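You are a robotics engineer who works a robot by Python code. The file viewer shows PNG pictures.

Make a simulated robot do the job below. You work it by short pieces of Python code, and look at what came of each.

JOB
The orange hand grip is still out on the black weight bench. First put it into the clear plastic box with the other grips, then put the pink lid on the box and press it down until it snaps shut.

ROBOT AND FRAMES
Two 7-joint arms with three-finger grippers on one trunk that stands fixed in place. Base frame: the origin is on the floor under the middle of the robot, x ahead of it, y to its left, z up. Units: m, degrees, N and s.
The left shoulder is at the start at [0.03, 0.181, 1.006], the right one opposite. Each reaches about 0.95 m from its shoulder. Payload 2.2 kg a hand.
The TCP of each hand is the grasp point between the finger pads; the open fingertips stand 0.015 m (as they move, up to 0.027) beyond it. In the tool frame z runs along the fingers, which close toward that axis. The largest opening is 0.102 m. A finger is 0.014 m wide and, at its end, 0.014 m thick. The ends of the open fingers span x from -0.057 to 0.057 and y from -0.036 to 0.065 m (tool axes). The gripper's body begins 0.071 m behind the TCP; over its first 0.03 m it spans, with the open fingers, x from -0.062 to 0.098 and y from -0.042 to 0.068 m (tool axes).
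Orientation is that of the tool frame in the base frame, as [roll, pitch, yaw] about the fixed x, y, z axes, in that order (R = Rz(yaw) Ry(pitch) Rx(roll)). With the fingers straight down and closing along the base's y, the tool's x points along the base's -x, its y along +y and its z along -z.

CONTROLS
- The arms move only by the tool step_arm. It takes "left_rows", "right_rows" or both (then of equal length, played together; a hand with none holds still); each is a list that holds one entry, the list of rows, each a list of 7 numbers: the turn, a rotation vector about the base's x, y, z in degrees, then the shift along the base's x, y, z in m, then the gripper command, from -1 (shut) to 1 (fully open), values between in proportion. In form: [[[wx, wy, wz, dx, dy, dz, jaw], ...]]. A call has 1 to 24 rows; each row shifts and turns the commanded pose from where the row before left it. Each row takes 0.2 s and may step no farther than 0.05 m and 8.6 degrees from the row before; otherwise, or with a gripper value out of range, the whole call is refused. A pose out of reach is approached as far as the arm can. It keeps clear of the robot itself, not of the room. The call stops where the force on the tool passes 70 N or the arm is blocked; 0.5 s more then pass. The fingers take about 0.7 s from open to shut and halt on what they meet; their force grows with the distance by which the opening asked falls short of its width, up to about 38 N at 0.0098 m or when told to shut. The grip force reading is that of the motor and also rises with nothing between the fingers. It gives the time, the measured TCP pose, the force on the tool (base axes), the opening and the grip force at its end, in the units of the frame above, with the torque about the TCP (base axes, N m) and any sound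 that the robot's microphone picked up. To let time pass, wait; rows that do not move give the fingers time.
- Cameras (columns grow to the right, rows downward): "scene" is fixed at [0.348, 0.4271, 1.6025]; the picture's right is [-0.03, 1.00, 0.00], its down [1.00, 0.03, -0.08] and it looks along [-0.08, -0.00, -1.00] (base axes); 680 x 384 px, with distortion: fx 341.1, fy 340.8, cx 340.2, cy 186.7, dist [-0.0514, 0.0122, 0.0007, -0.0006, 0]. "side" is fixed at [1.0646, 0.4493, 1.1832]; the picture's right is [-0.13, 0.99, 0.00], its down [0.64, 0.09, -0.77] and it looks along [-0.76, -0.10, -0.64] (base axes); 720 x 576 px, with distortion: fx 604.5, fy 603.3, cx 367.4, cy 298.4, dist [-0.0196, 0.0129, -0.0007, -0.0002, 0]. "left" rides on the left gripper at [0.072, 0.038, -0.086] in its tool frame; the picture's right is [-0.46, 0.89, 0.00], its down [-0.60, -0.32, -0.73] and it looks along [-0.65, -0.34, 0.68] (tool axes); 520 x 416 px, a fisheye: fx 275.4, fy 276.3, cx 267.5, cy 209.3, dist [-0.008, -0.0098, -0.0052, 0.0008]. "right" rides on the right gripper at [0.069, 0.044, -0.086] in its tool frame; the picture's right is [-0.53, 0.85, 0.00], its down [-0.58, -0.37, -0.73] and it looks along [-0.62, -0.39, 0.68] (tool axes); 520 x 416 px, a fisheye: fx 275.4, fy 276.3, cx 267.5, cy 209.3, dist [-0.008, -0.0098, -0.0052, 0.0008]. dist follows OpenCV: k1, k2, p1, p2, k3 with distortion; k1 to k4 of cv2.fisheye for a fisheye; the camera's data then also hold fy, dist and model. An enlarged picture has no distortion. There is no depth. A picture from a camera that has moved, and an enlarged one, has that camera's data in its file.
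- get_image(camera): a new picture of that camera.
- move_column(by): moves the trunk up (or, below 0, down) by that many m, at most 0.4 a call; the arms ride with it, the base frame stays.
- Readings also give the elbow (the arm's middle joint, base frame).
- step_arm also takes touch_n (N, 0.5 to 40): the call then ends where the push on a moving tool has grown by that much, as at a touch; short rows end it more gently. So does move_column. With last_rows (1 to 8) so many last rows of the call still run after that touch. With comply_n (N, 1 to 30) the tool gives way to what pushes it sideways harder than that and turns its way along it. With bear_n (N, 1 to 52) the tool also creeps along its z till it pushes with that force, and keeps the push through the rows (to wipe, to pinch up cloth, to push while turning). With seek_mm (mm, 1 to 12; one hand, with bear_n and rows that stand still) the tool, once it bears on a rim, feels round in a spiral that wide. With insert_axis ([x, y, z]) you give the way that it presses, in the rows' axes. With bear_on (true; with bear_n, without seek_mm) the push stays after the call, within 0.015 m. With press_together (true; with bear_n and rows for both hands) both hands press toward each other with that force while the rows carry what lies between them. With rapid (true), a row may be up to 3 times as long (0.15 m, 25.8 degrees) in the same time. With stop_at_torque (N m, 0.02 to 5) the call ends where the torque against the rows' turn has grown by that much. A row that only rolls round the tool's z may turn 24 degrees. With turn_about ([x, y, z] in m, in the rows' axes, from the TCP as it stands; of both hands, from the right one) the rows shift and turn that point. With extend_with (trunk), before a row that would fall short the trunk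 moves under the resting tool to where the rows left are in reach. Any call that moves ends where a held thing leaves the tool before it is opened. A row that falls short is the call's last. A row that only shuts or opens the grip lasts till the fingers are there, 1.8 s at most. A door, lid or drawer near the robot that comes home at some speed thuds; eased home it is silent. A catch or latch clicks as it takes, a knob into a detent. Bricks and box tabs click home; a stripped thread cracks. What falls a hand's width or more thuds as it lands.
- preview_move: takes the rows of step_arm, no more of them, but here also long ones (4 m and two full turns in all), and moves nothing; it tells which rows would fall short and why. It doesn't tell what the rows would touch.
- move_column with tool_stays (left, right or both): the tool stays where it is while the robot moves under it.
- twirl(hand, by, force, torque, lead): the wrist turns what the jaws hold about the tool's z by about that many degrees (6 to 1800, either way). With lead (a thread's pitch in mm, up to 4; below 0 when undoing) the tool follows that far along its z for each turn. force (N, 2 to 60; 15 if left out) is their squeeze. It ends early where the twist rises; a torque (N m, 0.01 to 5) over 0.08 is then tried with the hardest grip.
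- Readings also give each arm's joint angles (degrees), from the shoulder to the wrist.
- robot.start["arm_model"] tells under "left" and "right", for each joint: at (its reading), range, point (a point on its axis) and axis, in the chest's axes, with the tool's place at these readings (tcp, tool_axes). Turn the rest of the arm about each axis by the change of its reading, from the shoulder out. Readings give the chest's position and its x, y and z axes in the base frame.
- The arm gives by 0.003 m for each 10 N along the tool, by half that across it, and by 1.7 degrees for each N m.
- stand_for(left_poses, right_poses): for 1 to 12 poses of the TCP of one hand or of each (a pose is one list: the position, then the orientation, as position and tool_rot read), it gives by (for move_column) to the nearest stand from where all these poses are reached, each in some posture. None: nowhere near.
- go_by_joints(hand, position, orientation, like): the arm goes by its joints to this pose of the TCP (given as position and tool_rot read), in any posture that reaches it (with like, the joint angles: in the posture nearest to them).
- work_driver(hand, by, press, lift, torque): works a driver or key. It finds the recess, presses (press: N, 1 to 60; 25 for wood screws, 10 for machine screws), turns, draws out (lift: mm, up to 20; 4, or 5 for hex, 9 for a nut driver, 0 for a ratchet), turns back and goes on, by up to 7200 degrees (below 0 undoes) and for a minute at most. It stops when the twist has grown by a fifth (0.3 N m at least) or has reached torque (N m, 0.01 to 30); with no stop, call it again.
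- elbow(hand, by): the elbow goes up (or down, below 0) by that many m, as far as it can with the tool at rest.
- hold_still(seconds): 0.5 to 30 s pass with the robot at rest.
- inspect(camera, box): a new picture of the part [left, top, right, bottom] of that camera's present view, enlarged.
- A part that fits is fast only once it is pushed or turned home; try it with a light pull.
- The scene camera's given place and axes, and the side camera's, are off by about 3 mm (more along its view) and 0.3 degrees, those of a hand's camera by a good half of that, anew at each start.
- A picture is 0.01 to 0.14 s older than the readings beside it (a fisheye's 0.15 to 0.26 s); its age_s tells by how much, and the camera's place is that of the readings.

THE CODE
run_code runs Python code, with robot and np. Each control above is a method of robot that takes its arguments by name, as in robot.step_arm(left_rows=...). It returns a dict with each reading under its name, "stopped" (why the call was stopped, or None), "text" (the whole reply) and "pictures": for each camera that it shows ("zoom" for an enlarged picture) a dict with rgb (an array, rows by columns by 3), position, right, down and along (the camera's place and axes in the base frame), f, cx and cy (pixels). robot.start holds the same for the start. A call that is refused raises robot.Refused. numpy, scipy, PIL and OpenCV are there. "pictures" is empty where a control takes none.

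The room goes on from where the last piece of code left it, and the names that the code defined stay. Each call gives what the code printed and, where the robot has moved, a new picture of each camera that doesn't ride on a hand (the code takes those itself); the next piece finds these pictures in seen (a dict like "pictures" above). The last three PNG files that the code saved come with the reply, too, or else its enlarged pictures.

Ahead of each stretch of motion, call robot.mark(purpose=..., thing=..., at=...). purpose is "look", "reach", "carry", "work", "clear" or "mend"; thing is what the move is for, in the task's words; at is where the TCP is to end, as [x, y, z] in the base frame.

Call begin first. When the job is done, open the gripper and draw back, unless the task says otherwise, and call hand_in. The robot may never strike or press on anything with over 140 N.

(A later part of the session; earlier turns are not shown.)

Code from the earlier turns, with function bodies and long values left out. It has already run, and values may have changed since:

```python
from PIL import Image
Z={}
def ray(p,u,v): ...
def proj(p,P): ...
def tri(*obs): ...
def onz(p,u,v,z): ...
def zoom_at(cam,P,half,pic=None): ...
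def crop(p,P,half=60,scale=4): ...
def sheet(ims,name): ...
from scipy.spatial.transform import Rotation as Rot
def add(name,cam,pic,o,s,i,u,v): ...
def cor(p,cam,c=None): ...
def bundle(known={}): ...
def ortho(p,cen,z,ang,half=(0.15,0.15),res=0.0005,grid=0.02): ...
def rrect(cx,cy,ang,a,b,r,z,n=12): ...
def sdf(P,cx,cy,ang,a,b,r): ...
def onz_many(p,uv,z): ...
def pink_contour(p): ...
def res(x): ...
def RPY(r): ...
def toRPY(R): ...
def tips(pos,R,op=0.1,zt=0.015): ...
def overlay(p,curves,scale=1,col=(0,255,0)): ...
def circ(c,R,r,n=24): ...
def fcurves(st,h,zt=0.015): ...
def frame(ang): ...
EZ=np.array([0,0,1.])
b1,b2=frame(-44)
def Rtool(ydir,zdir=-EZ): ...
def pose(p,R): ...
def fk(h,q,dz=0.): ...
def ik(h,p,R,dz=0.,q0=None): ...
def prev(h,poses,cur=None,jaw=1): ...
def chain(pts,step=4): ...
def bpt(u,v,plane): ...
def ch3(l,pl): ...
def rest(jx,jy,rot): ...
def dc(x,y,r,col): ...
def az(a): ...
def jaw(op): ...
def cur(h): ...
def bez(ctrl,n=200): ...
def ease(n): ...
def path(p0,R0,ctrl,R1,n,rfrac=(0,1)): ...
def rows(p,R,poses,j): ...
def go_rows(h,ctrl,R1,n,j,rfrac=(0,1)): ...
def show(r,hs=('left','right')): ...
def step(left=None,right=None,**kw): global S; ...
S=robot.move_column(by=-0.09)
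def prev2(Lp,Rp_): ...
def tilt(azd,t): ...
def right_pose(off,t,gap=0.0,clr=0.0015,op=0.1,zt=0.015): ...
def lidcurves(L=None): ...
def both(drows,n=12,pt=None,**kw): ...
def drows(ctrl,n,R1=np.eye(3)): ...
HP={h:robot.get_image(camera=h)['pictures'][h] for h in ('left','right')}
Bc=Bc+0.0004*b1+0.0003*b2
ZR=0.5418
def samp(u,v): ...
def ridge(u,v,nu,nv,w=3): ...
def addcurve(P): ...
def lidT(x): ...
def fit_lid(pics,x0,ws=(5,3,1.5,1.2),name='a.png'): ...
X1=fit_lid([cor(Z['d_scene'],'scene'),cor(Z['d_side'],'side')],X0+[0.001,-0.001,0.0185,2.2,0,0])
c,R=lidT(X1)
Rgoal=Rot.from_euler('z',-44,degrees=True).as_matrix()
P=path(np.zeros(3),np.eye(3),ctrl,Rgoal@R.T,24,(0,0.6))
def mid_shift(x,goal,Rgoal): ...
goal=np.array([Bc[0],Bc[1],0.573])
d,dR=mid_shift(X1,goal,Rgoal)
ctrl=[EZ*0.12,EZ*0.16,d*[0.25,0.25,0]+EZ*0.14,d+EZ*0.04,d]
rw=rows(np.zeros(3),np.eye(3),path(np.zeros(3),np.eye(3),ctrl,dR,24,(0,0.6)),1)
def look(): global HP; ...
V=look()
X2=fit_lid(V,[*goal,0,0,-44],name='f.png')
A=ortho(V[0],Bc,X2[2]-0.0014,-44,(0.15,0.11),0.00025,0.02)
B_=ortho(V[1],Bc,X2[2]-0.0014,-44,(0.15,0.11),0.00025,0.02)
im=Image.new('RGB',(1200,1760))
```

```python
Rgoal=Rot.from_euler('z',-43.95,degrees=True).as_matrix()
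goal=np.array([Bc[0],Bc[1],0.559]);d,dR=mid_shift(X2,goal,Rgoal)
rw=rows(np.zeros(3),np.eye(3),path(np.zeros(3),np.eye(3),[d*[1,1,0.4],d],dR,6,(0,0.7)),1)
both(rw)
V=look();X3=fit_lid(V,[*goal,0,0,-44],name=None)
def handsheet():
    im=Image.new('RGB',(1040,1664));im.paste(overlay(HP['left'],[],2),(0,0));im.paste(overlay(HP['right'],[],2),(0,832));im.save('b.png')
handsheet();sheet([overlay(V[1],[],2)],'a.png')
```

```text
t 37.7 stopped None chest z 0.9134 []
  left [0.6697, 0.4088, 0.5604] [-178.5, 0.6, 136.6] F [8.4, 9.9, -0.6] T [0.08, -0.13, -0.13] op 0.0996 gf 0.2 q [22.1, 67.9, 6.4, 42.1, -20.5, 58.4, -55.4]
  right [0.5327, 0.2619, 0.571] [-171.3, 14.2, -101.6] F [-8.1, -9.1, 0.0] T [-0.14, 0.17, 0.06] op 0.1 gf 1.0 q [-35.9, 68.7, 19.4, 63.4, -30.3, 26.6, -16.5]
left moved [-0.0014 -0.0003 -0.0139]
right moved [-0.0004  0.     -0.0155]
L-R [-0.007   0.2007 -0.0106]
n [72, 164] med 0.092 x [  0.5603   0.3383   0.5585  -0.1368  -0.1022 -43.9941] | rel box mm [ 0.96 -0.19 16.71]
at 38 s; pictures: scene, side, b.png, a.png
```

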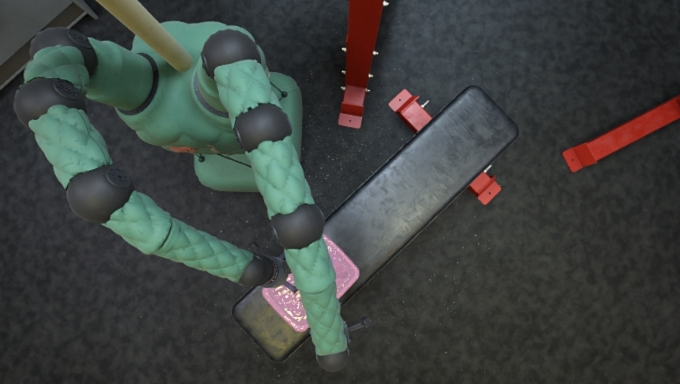

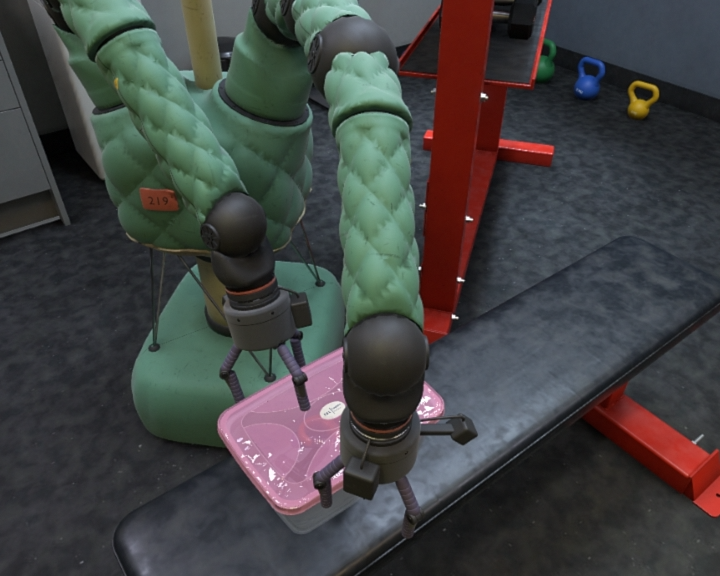

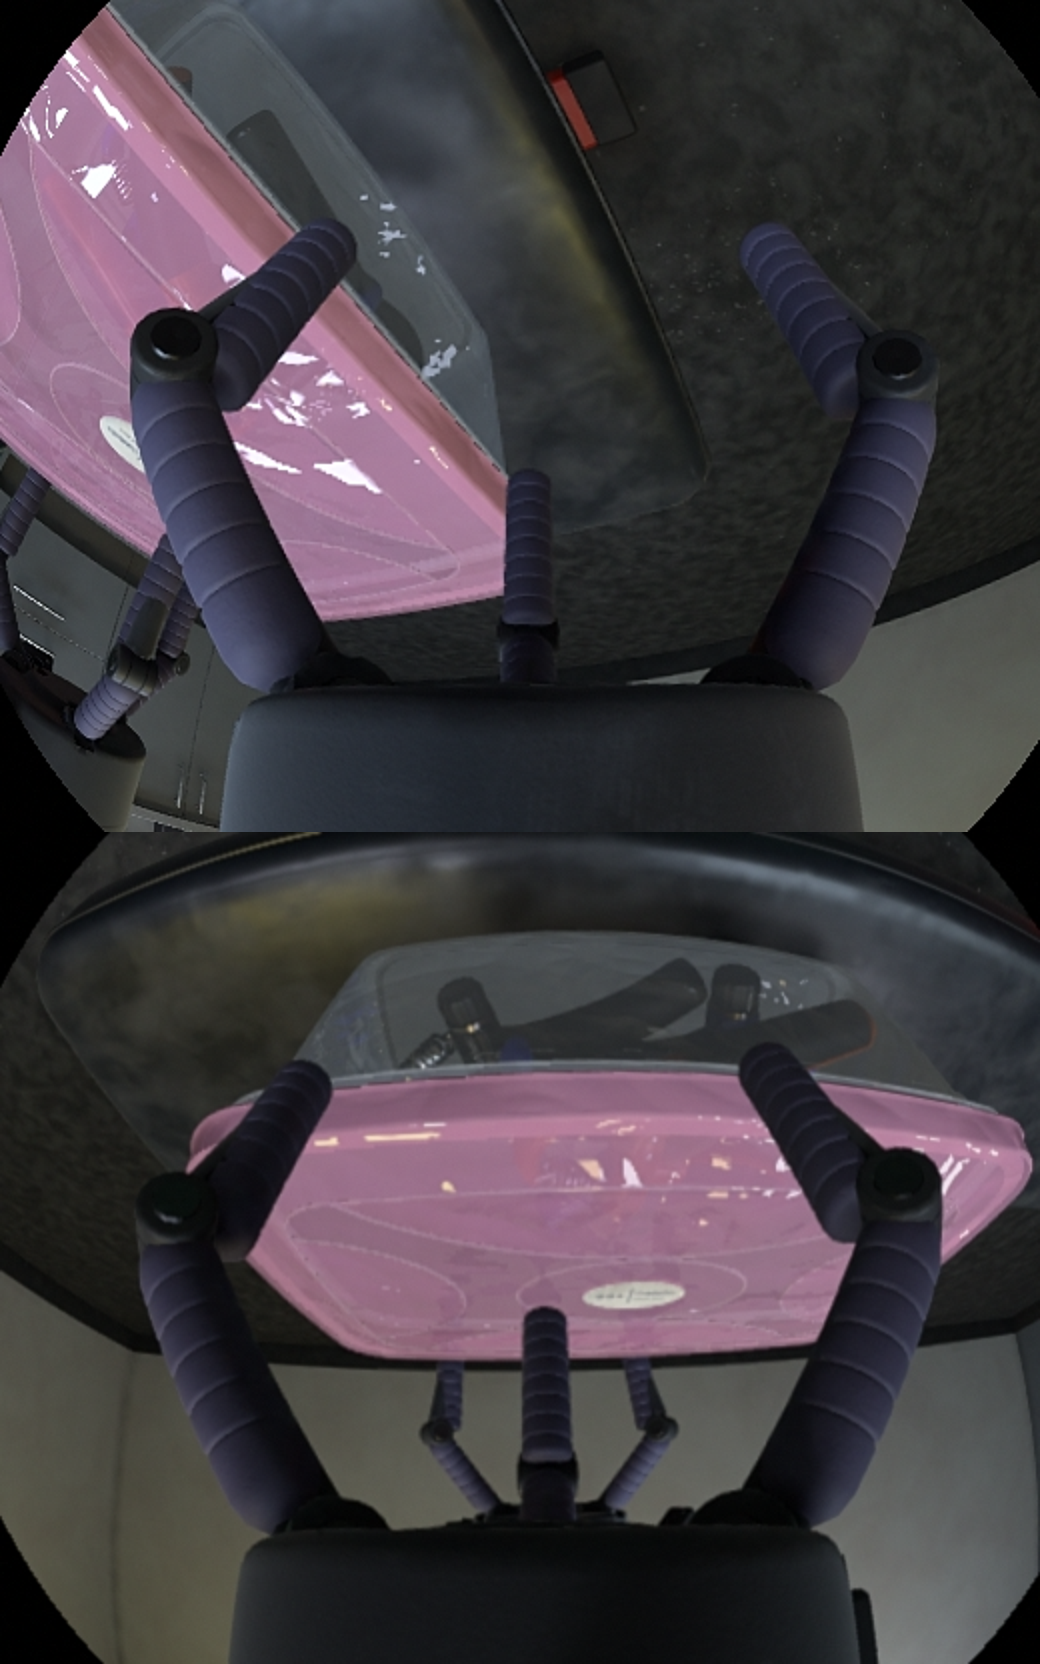

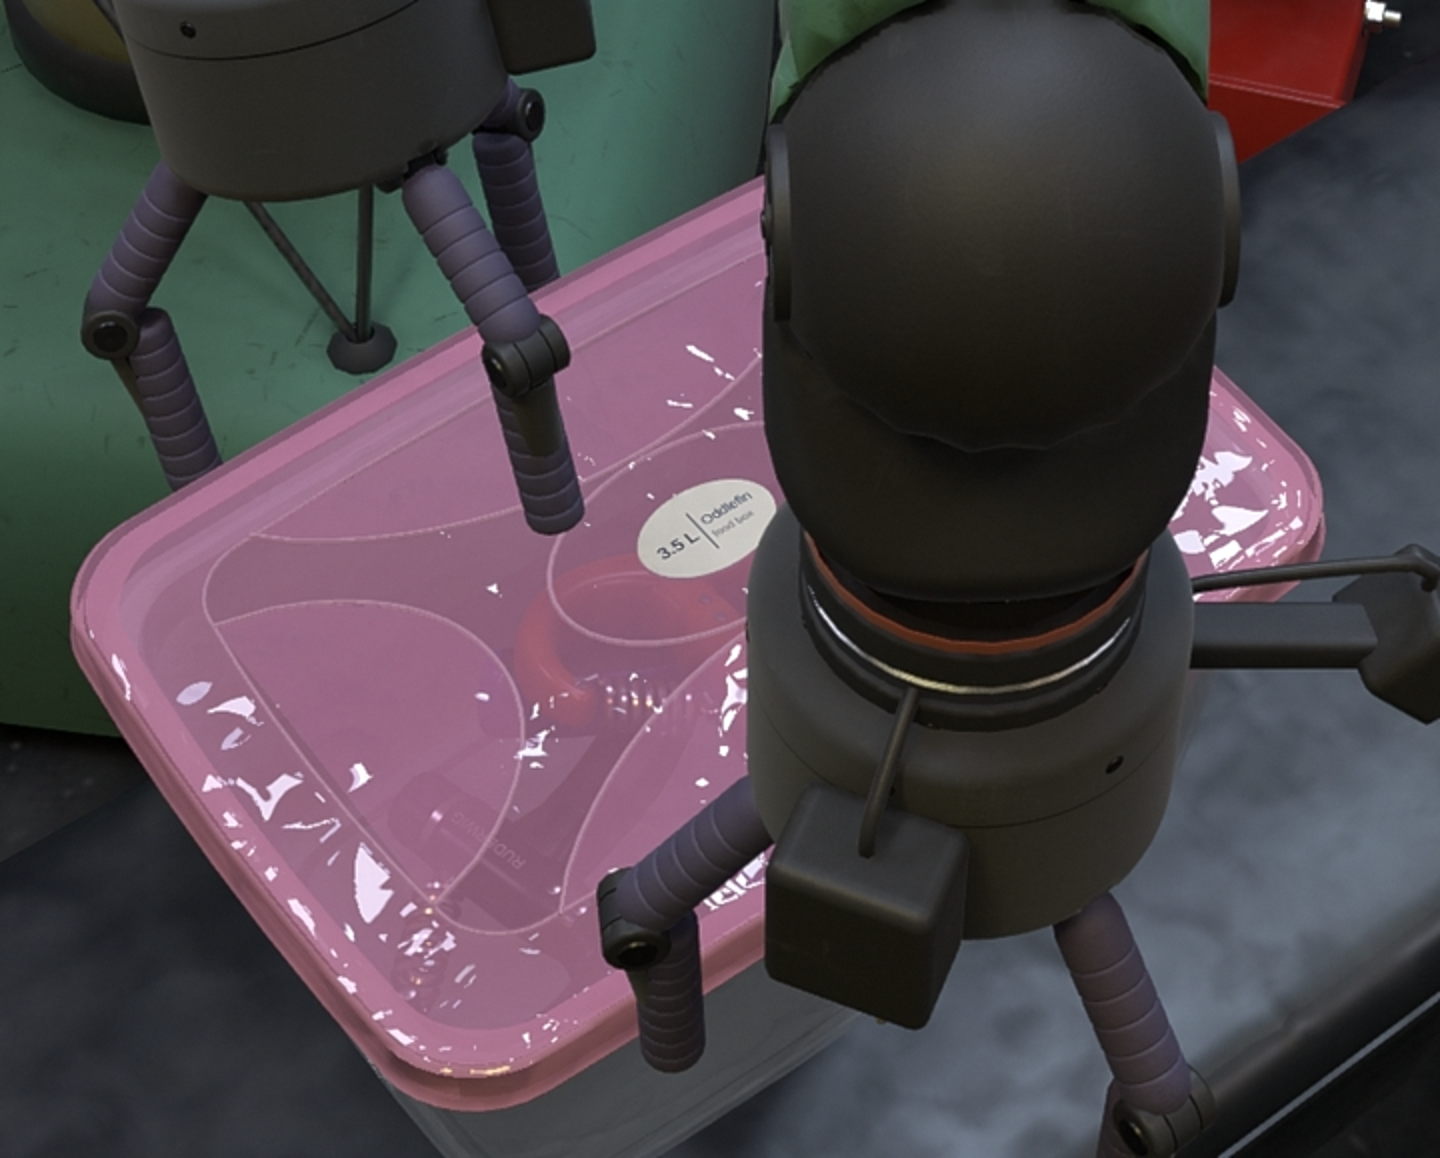

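```python
goal=np.array([Bc[0],Bc[1],0.5465]);d,dR=mid_shift(X3,goal,Rgoal)
rw=rows(np.zeros(3),np.eye(3),path(np.zeros(3),np.eye(3),[d*[1,1,0.05],d*[1,1,0.2],d],np.eye(3),9),1)
try:
    both(rw,touch_n=3)
except robot.Refused as e: print('refused',e)
print(S['text'])
V=look();X4=fit_lid(V,[Bc[0],Bc[1],X3[2]+(cur('left')[0][2]-0.5604),0,0,-44],name=None)
handsheet();sheet([overlay(V[1],[],2)],'a.png')
```

```text
t 39.9 stopped stopped in row 9 (right hand): the force on the tool changed by as much as was asked; the commanded pose now lies on the row's line, as far along as the tool got chest z 0.9134 []
  left [0.6696, 0.4097, 0.5505] [-178.5, 0.5, 136.6] F [2.4, 1.2, 0.5] T [-0.01, -0.08, -0.06] op 0.0996 gf 0.1 q [22.4, 69.1, 6.3, 41.3, -20.6, 58.1, -55.6]
  right [0.5313, 0.2625, 0.5604] [-171.6, 13.8, -101.6] F [-0.2, -0.3, -0.1] T [0.02, 0.0, 0.07] op 0.1 gf 0.5 q [-35.7, 70.0, 19.4, 62.6, -30.2, 26.5, -16.7]
left moved [-0.0007  0.0006 -0.0099]
right moved [-0.0014 -0.0006 -0.0106]
L-R [-0.0063  0.2019 -0.0099]
clock: 39.9
left_position: [0.6696, 0.4097, 0.5505]
left_tool_rot: [-178.5, 0.5, 136.6]
left_force: [2.4, 1.2, 0.5]
left_torque: [-0.01, -0.08, -0.06]
left_opening: 0.0996
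left_gripper_force: 0.1
left_joint angles: [22.4, 69.1, 6.3, 41.3, -20.6, 58.1, -55.6]
left_elbow: [0.3681, 0.3362, 0.9392]
right_position: [0.5313, 0.2625, 0.5604]
right_tool_rot: [-171.6, 13.8, -101.6]
right_force: [-0.2, -0.3, -0.1]
right_torque: [0.02, 0.0, 0.07]
right_opening: 0.1
right_gripper_force: 0.5
right_joint angles: [-35.7, 70.0, 19.4, 62.6, -30.2, 26.5, -16.7]
right_elbow: [0.325, 0.0078, 1.016]
left joints allow a turn about the tool's z of: [110.0, -230.0]
right joints allow a turn about the tool's z of: [190.0, -150.0]
trunk travel left (down, up): [0.0, 0.54]
chest position: [0.002, 0.0025, 0.9134]
chest axes: [[1.0, 0.0, -0.004], [0.0, 1.0, -0.0023], [0.004, 0.0023, 1.0]]
stopped in row 9 (right hand): the force on the tool changed by as much as was asked; the commanded pose now lies on the row's line, as far along as the tool got
n [67, 162] med 0.091 x [  0.559    0.3392   0.5488  -0.1435   0.2442 -43.7308] | rel box mm [-0.55 -0.42  6.96]
at 40 s; pictures: scene, side, b.png, a.png
```

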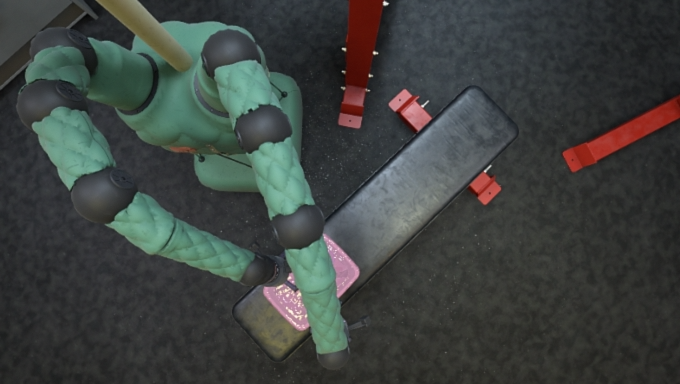

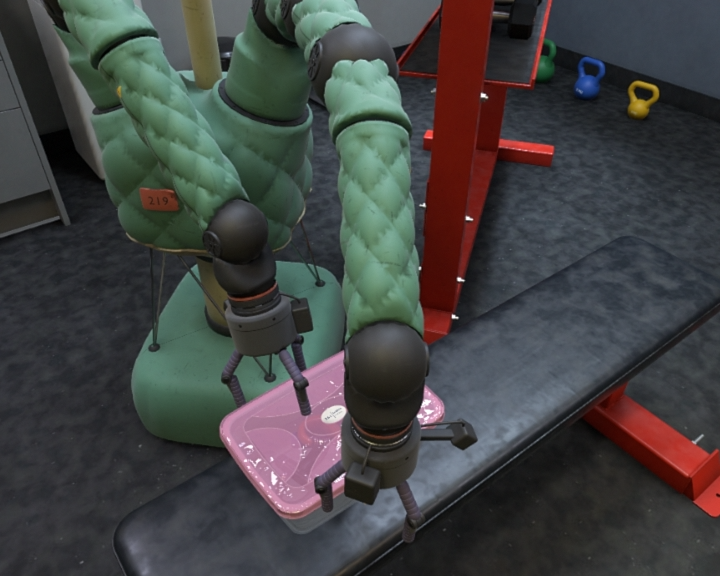

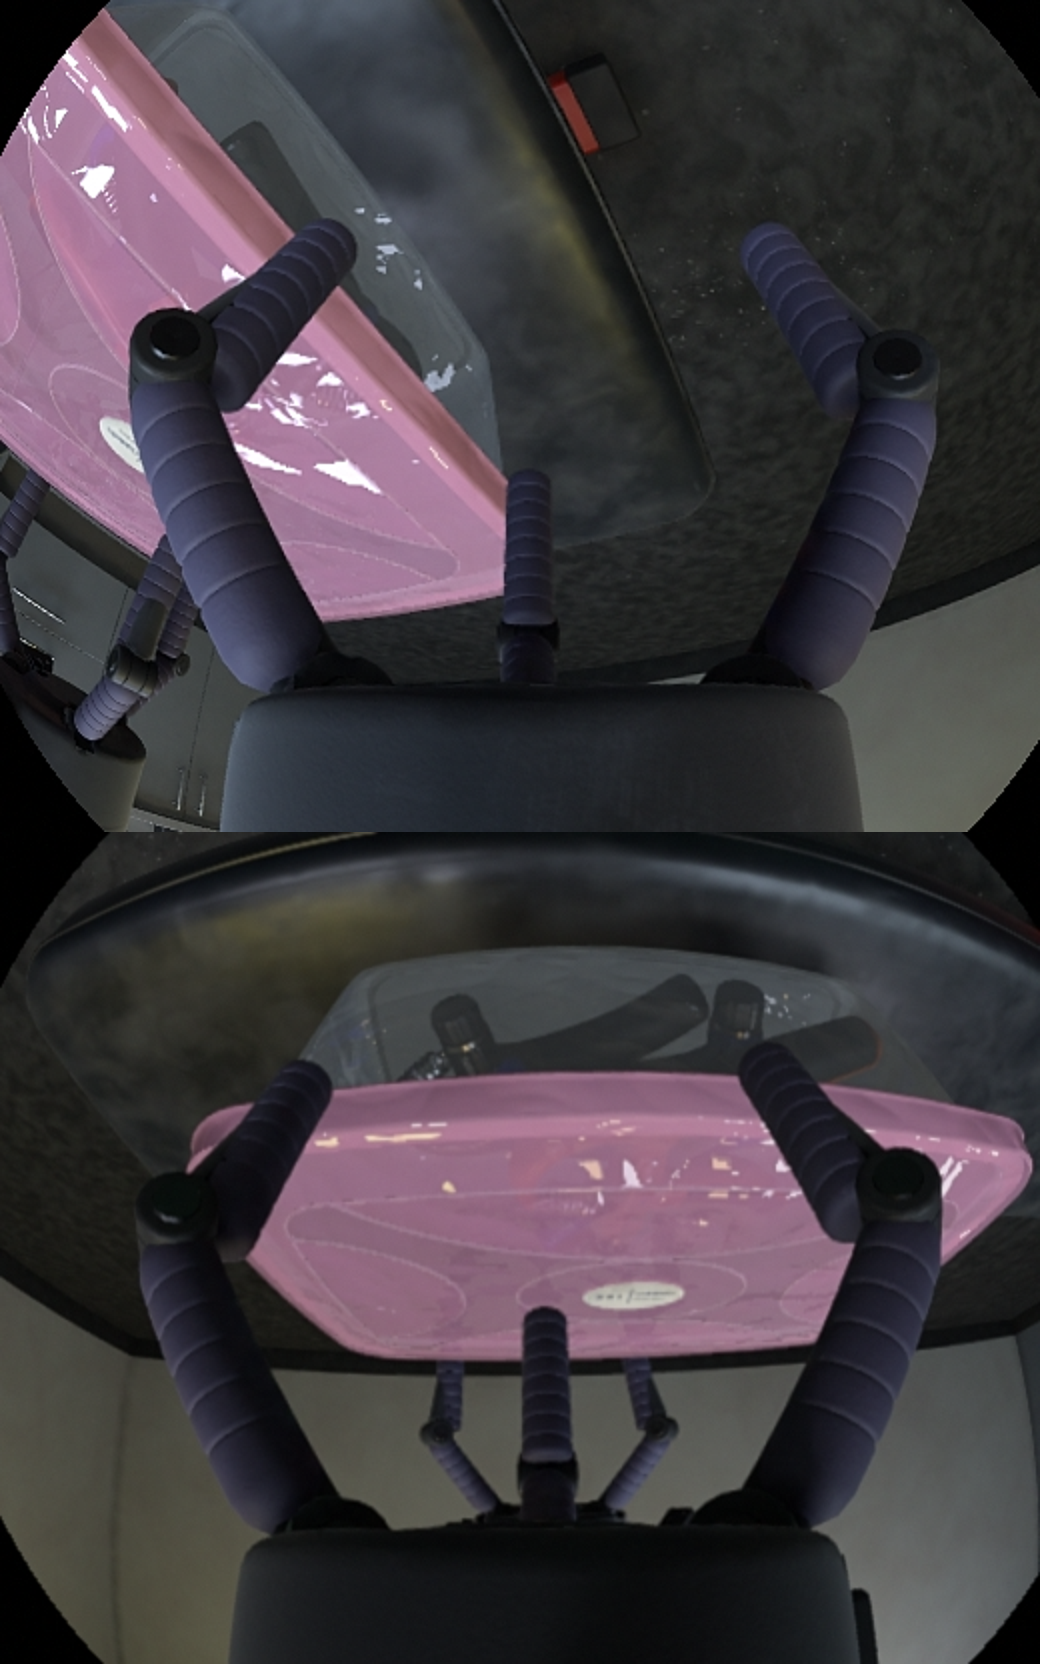

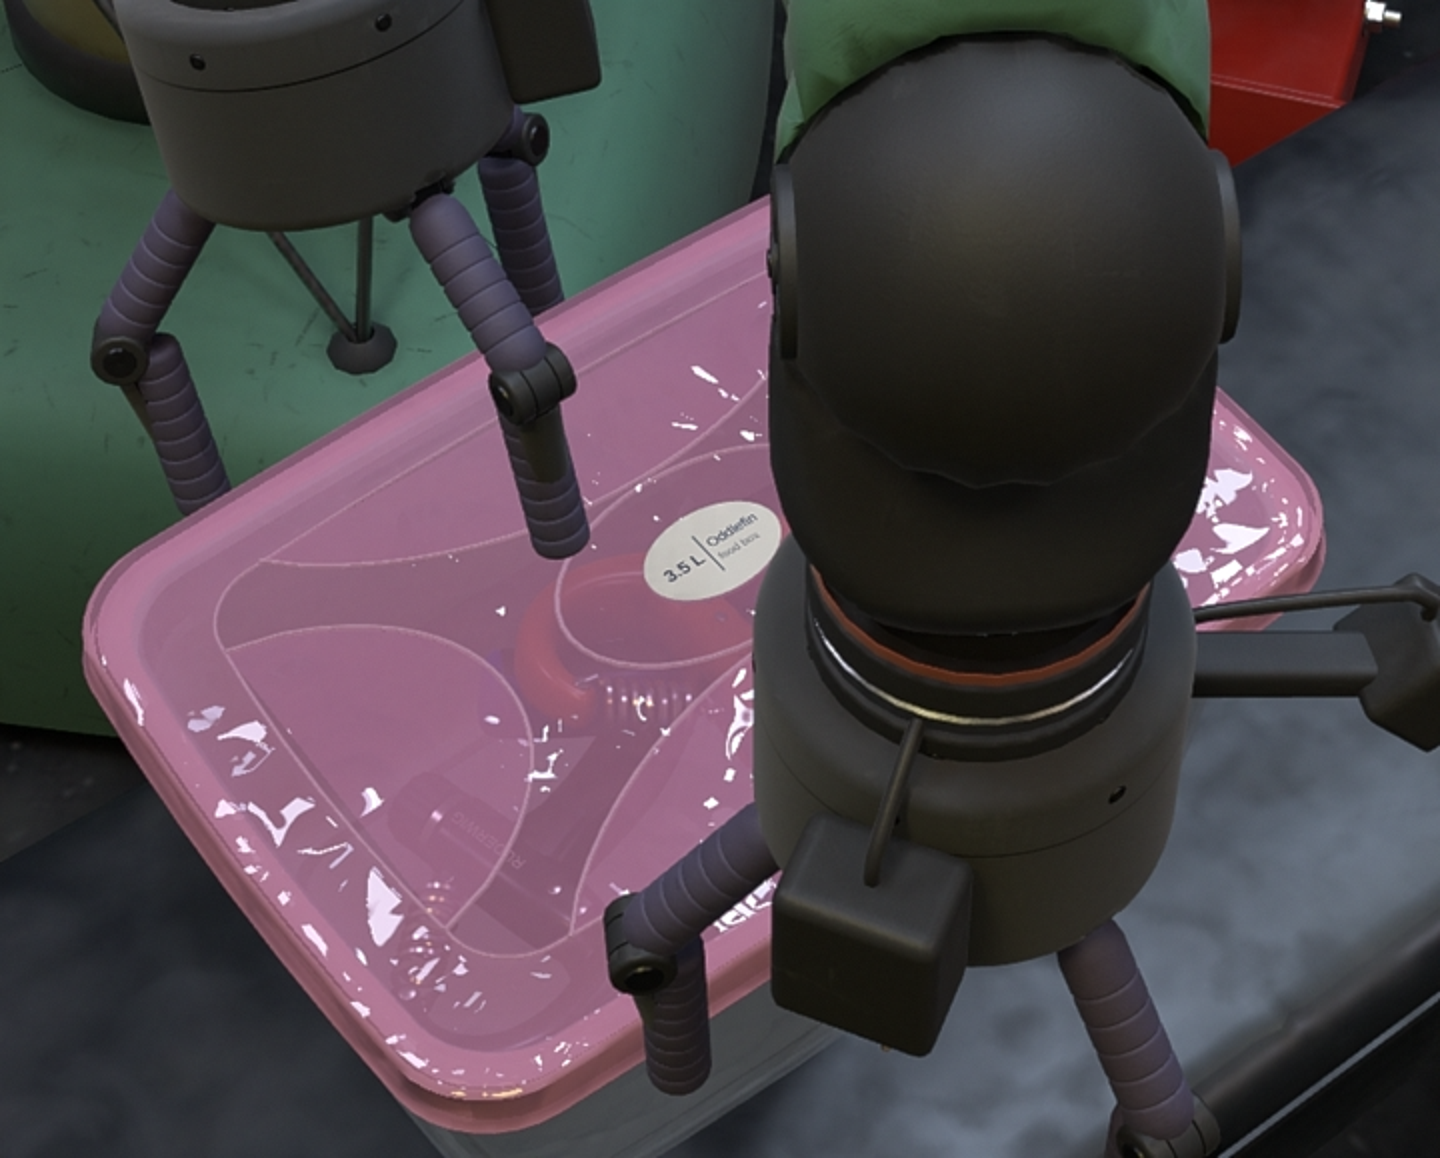

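```python
pl0,Rl0=cur('left');pr0,Rr0=cur('right')
Rpress=Rtool(b2)
hover=np.array([Bc[0],Bc[1],0.549+0.027+0.010])
Lpath=path(pl0,Rl0,[pl0+b2*0.02+EZ*0.005,pl0+b2*0.015+EZ*0.09,hover+EZ*0.045,hover],Rpress,12)
pr_end=np.array([0.49,0.14,0.68])
Rpath=path(pr0,Rr0,[pr0-b2*0.03+EZ*0.008,pr0-b2*0.05+EZ*0.05,pr_end],Rr0,12)
for p,R in Lpath:
    T=tips(p,R,0.04,0.027);print(np.round([((T-Bc)@b2).min()-0.007-0.094,T[:,2].min()-0.549],3),end=' ')
lrow=rows(pl0,Rl0,Lpath,jaw(0.04));rrow=rows(pr0,Rr0,Rpath,1)
tx=robot.preview_move(left_rows=[lrow],right_rows=[rrow])['text'];print(tx)
if tx.startswith('every'):
    robot.mark(purpose='reach',thing='pink lid',at=[float(x) for x in hover])
    step(left=lrow,right=rrow)
    V=look();X5=fit_lid(V,X4,name=None)
    handsheet();sheet([overlay(V[1],fcurves(S,'left',0.027),2)],'a.png')
```

```text
[ 0.017 -0.021] [ 0.019 -0.009] [0.013 0.006] [0.002 0.02 ] [-0.015  0.03 ] [-0.034  0.037] [-0.055  0.04 ] [-0.074  0.039] [-0.092  0.035] [-0.105  0.027] [-0.113  0.018] [-0.114  0.01 ] every row is in reach
t 42.7 stopped None chest z 0.9152 []
  left [0.5592, 0.3382, 0.5866] [-179.8, -0.1, 136.2] F [-0.4, 0.6, 0.6] T [0.01, 0.02, 0.0] op 0.0389 gf 0.0 q [18.9, 38.7, 24.2, 75.9, -31.3, 38.7, -38.5]
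  right [0.4909, 0.1406, 0.6794] [-171.3, 14.0, -101.6] F [1.3, 0.6, 0.1] T [0.02, 0.04, 0.01] op 0.0998 gf 0.0 q [-31.4, 38.7, 26.4, 89.9, -34.3, 22.8, -16.5]
n [101, 230] med 0.139 x [  0.5591   0.3393   0.5488  -0.2089   0.2037 -43.5726] | rel box mm [-0.48 -0.31  7.05]
at 43 s; pictures: scene, side, b.png, a.png
```

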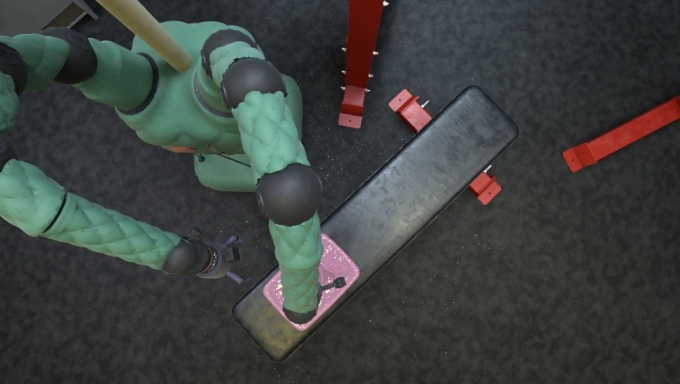

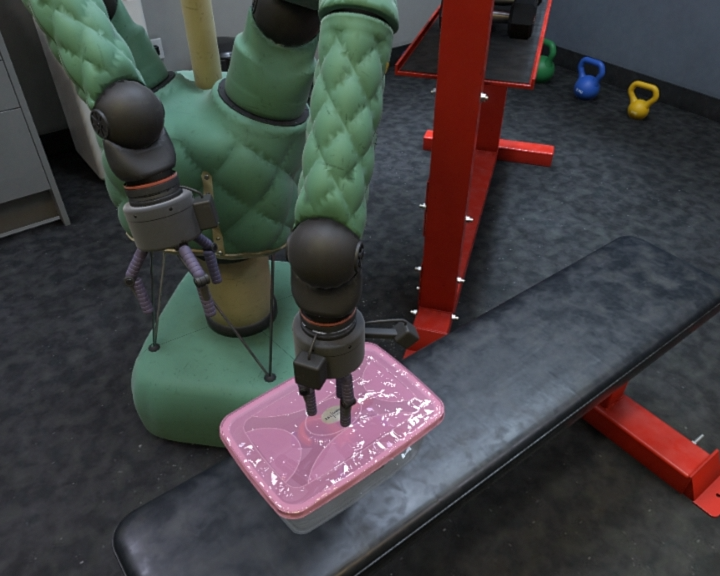

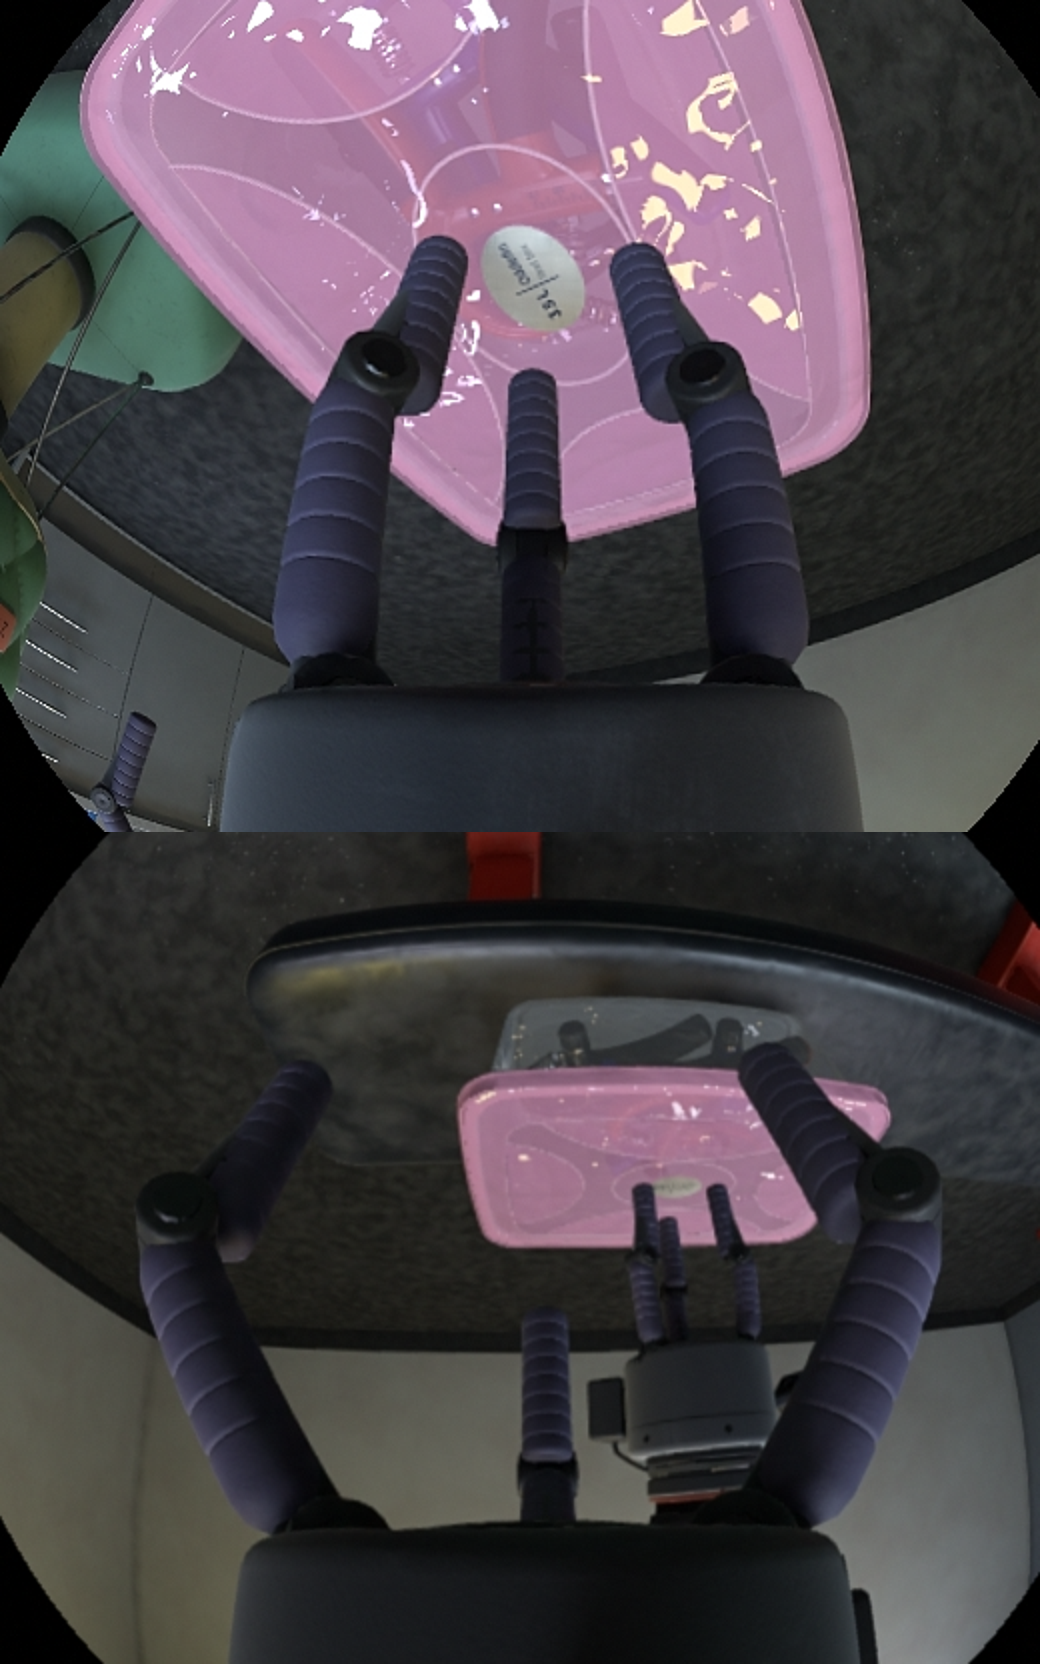

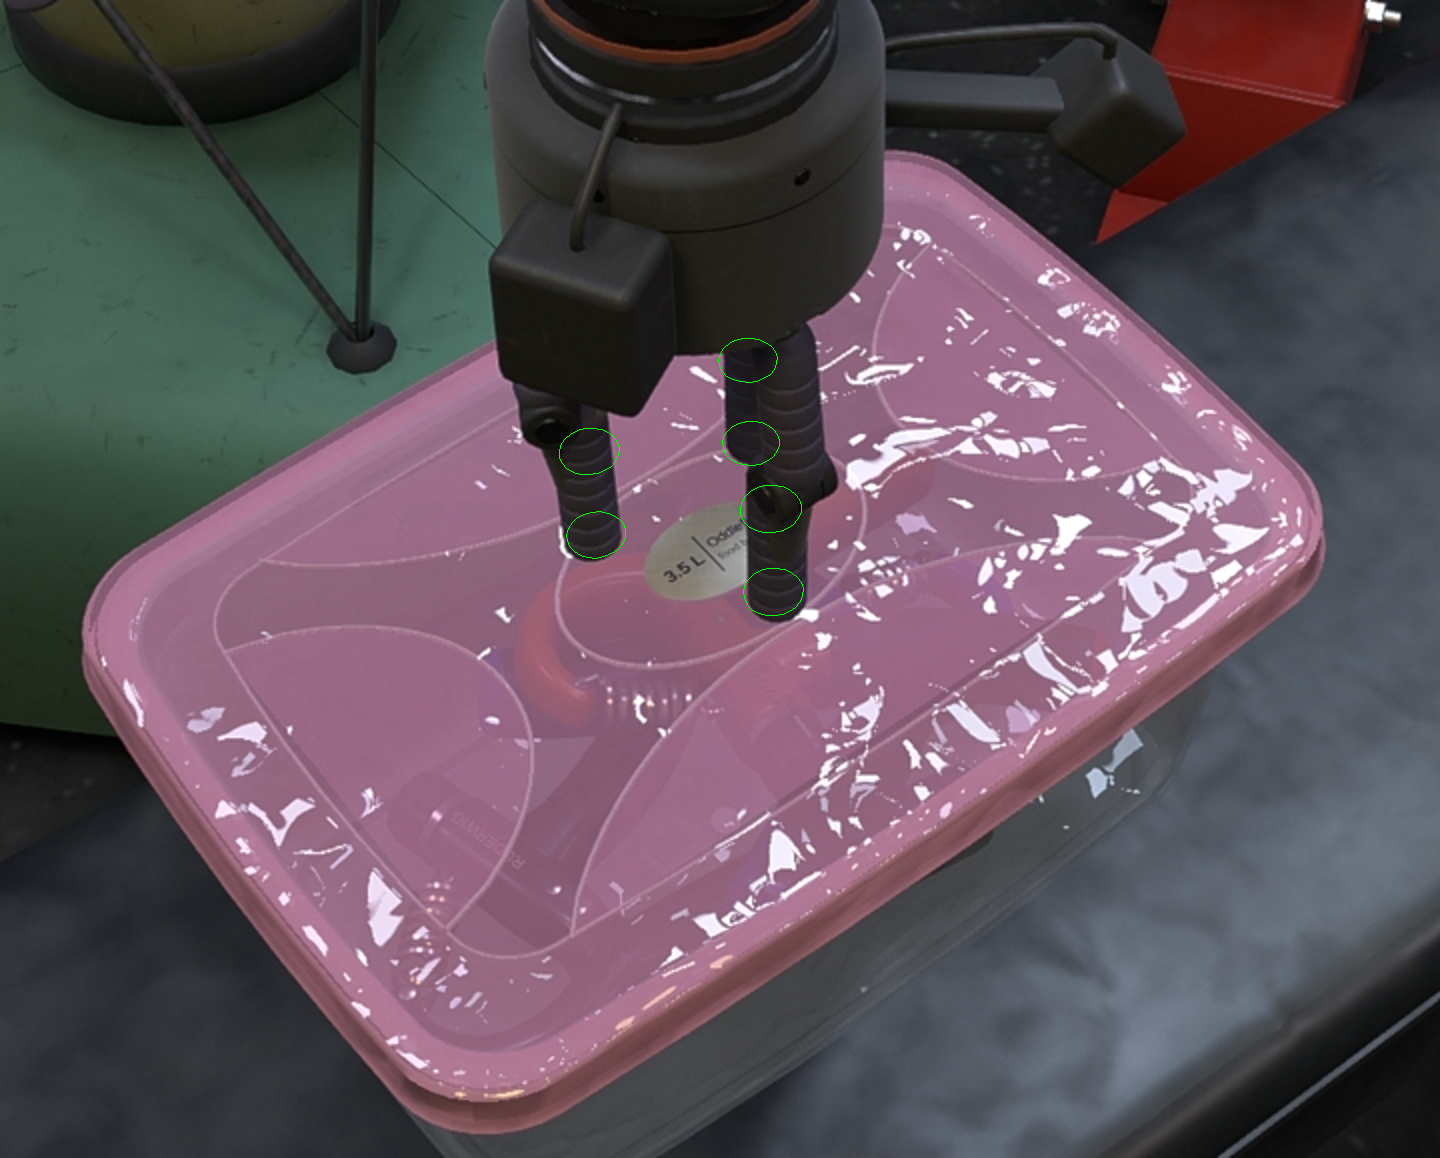

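```python
robot.mark(purpose='work',thing='pink lid',at=[float(Bc[0]),float(Bc[1]),0.571])
j=jaw(0.04)
step(left=[[0,0,0,0,0,-0.004,j]]*2+[[0,0,0,0,0,-0.002,j]]*15,touch_n=40)
print(S['text'])
V=look();X6=fit_lid(V,X5-[0,0,0.002,0,0,0],name=None)
sheet([overlay(V[1],[],2)],'a.png')
```

```text
t 46.0 stopped stopped in row 14 (left hand): the force on the tool changed by as much as was asked; the commanded pose now lies on the row's line, as far along as the tool got chest z 0.915 [('heard', 'snap')]
  left [0.5601, 0.3397, 0.5781] [-179.8, -0.1, 136.2] F [-1.3, 0.6, 4.1] T [-0.01, -0.01, 0.02] op 0.0389 gf 0.2 q [19.2, 39.9, 24.3, 75.0, -31.5, 38.3, -38.5]
  right [0.4913, 0.1408, 0.6794] [-171.3, 14.0, -101.6] F [0.0, 0.3, 0.1] T [-0.03, -0.03, 0.01] op 0.0998 gf 0.0 q [-31.4, 38.8, 26.3, 89.8, -34.1, 22.9, -16.6]
clock: 46.0
left_position: [0.5601, 0.3397, 0.5781]
left_tool_rot: [-179.8, -0.1, 136.2]
left_force: [-1.3, 0.6, 4.1]
left_torque: [-0.01, -0.01, 0.02]
left_opening: 0.0389
left_gripper_force: 0.2
left_joint angles: [19.2, 39.9, 24.3, 75.0, -31.5, 38.3, -38.5]
left_elbow: [0.317, 0.3428, 1.0614]
right_position: [0.4913, 0.1408, 0.6794]
right_tool_rot: [-171.3, 14.0, -101.6]
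right_force: [0.0, 0.3, 0.1]
right_torque: [-0.03, -0.03, 0.01]
right_opening: 0.0998
right_gripper_force: 0.0
right_joint angles: [-31.4, 38.8, 26.3, 89.8, -34.1, 22.9, -16.6]
right_elbow: [0.2895, -0.0939, 1.1484]
left joints allow a turn about the tool's z of: [130.0, -210.0]
trunk travel left (down, up): [0.0, 0.54]
chest position: [0.0024, 0.0013, 0.915]
chest axes: [[1.0, -0.0001, -0.003], [0.0, 1.0, -0.0014], [0.003, 0.0014, 1.0]]
heard: snap
stopped in row 14 (left hand): the force on the tool changed by as much as was asked; the commanded pose now lies on the row's line, as far along as the tool got
n [100, 234] med 0.123 x [  0.5599   0.3395   0.5476  -0.1912   0.1663 -43.606 ] | rel box mm [-0.08  0.39  5.84]
at 46 s; pictures: scene, side, a.png
```

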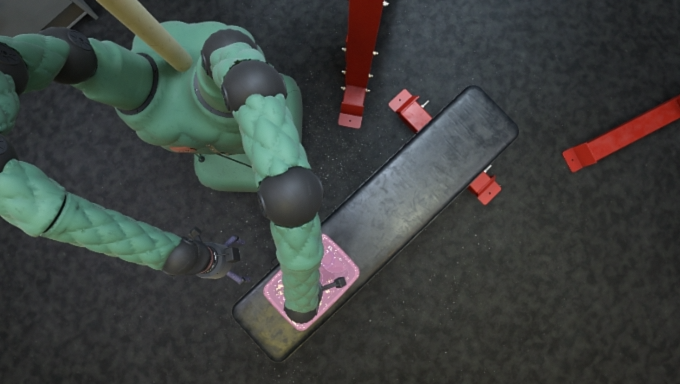

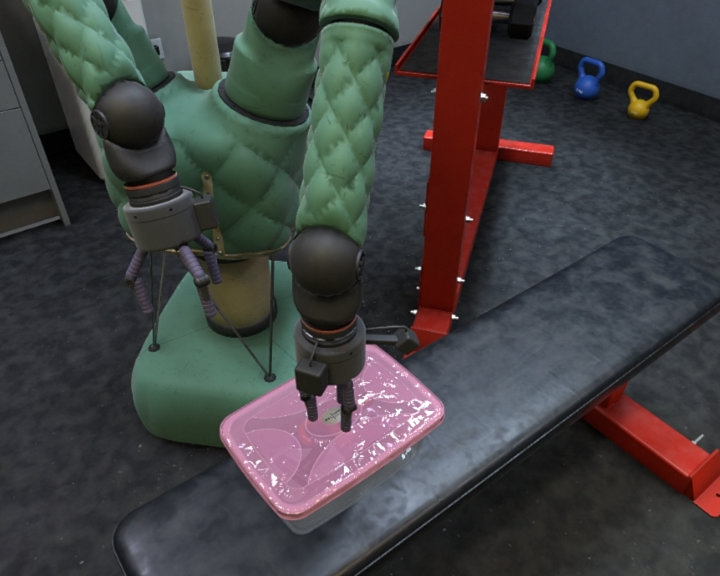

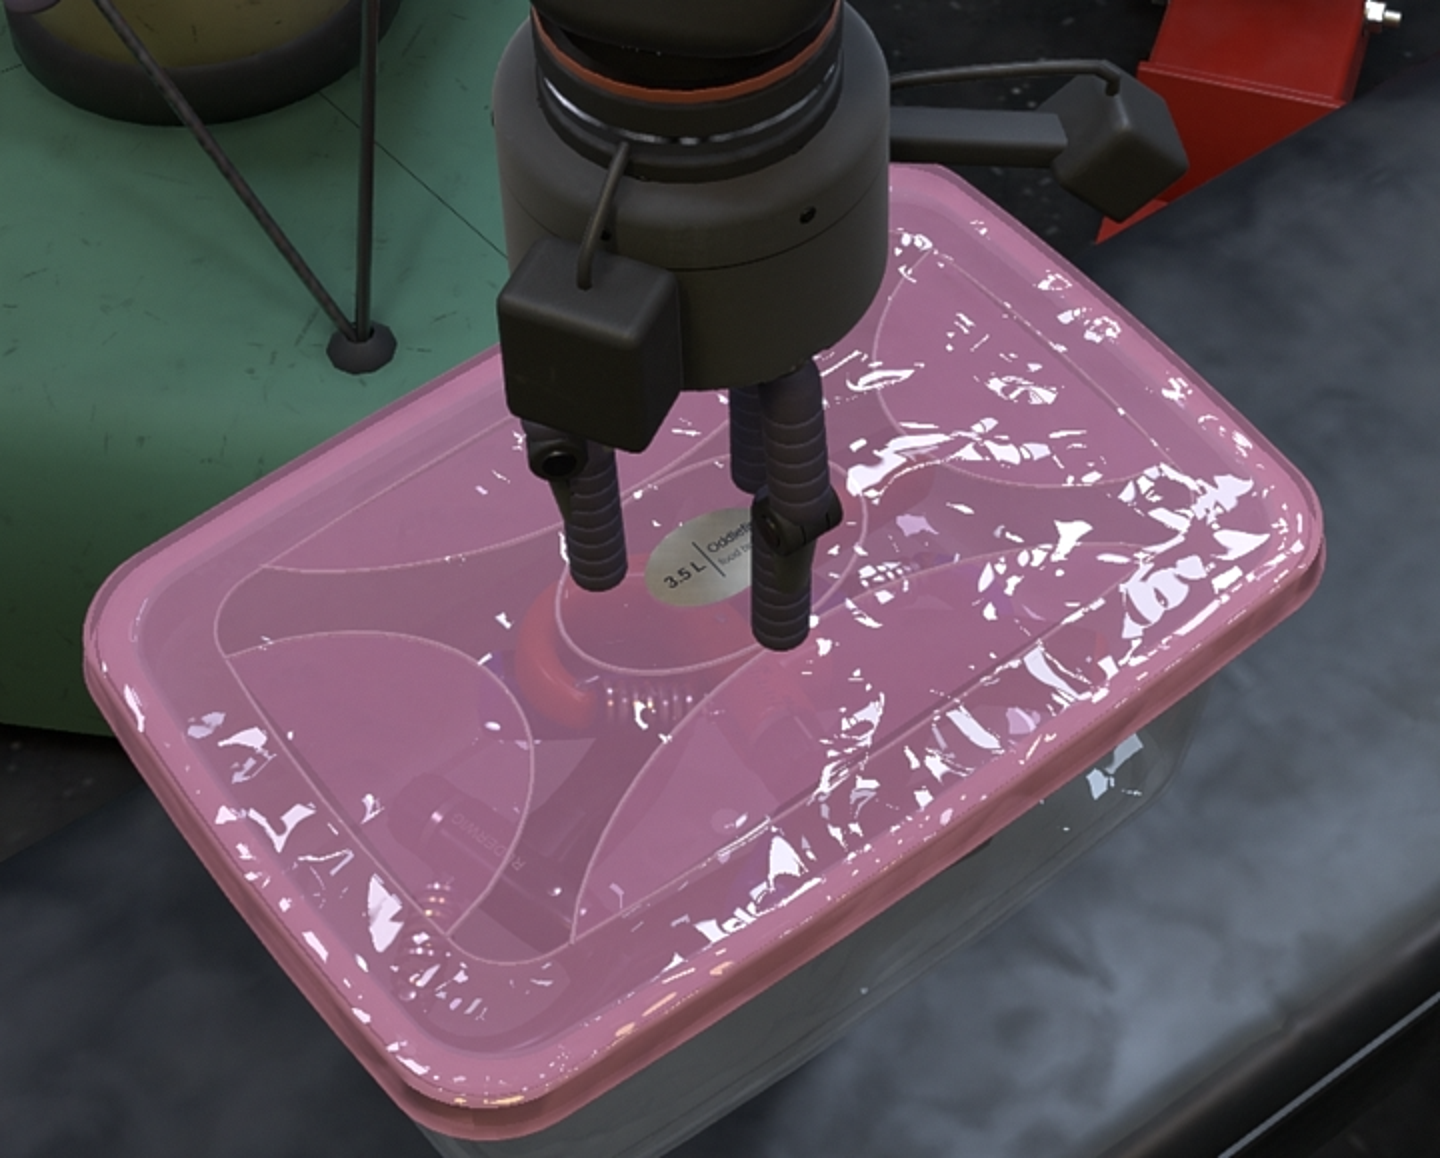

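```python
p0,R0=cur('left');end=np.array([0.43,0.49,0.74])
robot.mark(purpose='clear',thing='pink lid',at=[float(x) for x in end])
step(left=go_rows('left',[p0+EZ*0.11,end],R0,9,[jaw(0.04)]*2+[1]*7))
V=look();X7=fit_lid(V,X6,name=None)
for nm,x in (('set on',X5),('pressed',X6),('free',X7)):
    c,R=lidT(x);print(nm,np.round([(c+R@[a,b,0])[2] for a,b in ((.125,.085),(.125,-.085),(-.125,-.085),(-.125,.085))],4))
sheet([overlay(V[1],[],2)],'a.png');sheet([overlay(V[0],[],2)],'b.png')
zr=robot.inspect(camera='right', box=[215,70,455,215])['pictures']['zoom'];sheet([overlay(zr,[],2)],'c.png')
```

```text
t 48.3 stopped None chest z 0.9152 []
  left [0.4292, 0.4896, 0.7376] [-179.9, 0.0, 136.0] F [0.1, 0.7, 0.7] T [-0.01, -0.02, 0.0] op 0.1001 gf 0.1 q [34.2, 12.8, 19.4, 92.5, -23.1, 46.1, -63.4]
  right [0.4908, 0.1406, 0.6792] [-171.4, 14.0, -101.6] F [-1.0, 0.0, 0.1] T [0.01, -0.01, 0.0] op 0.0998 gf 0.0 q [-31.4, 38.8, 26.3, 89.8, -34.1, 22.9, -16.7]
n [252, 285] med 0.135 x [  0.56     0.3396   0.5478  -0.1446   0.0934 -43.5839] | rel box mm [-0.1   0.51  5.97]
set on [0.5481 0.5487 0.5496 0.549 ]
pressed [0.547  0.5476 0.5483 0.5477]
free [0.5474 0.5478 0.5482 0.5478]
at 48 s; pictures: scene, side, a.png, b.png, c.png
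```

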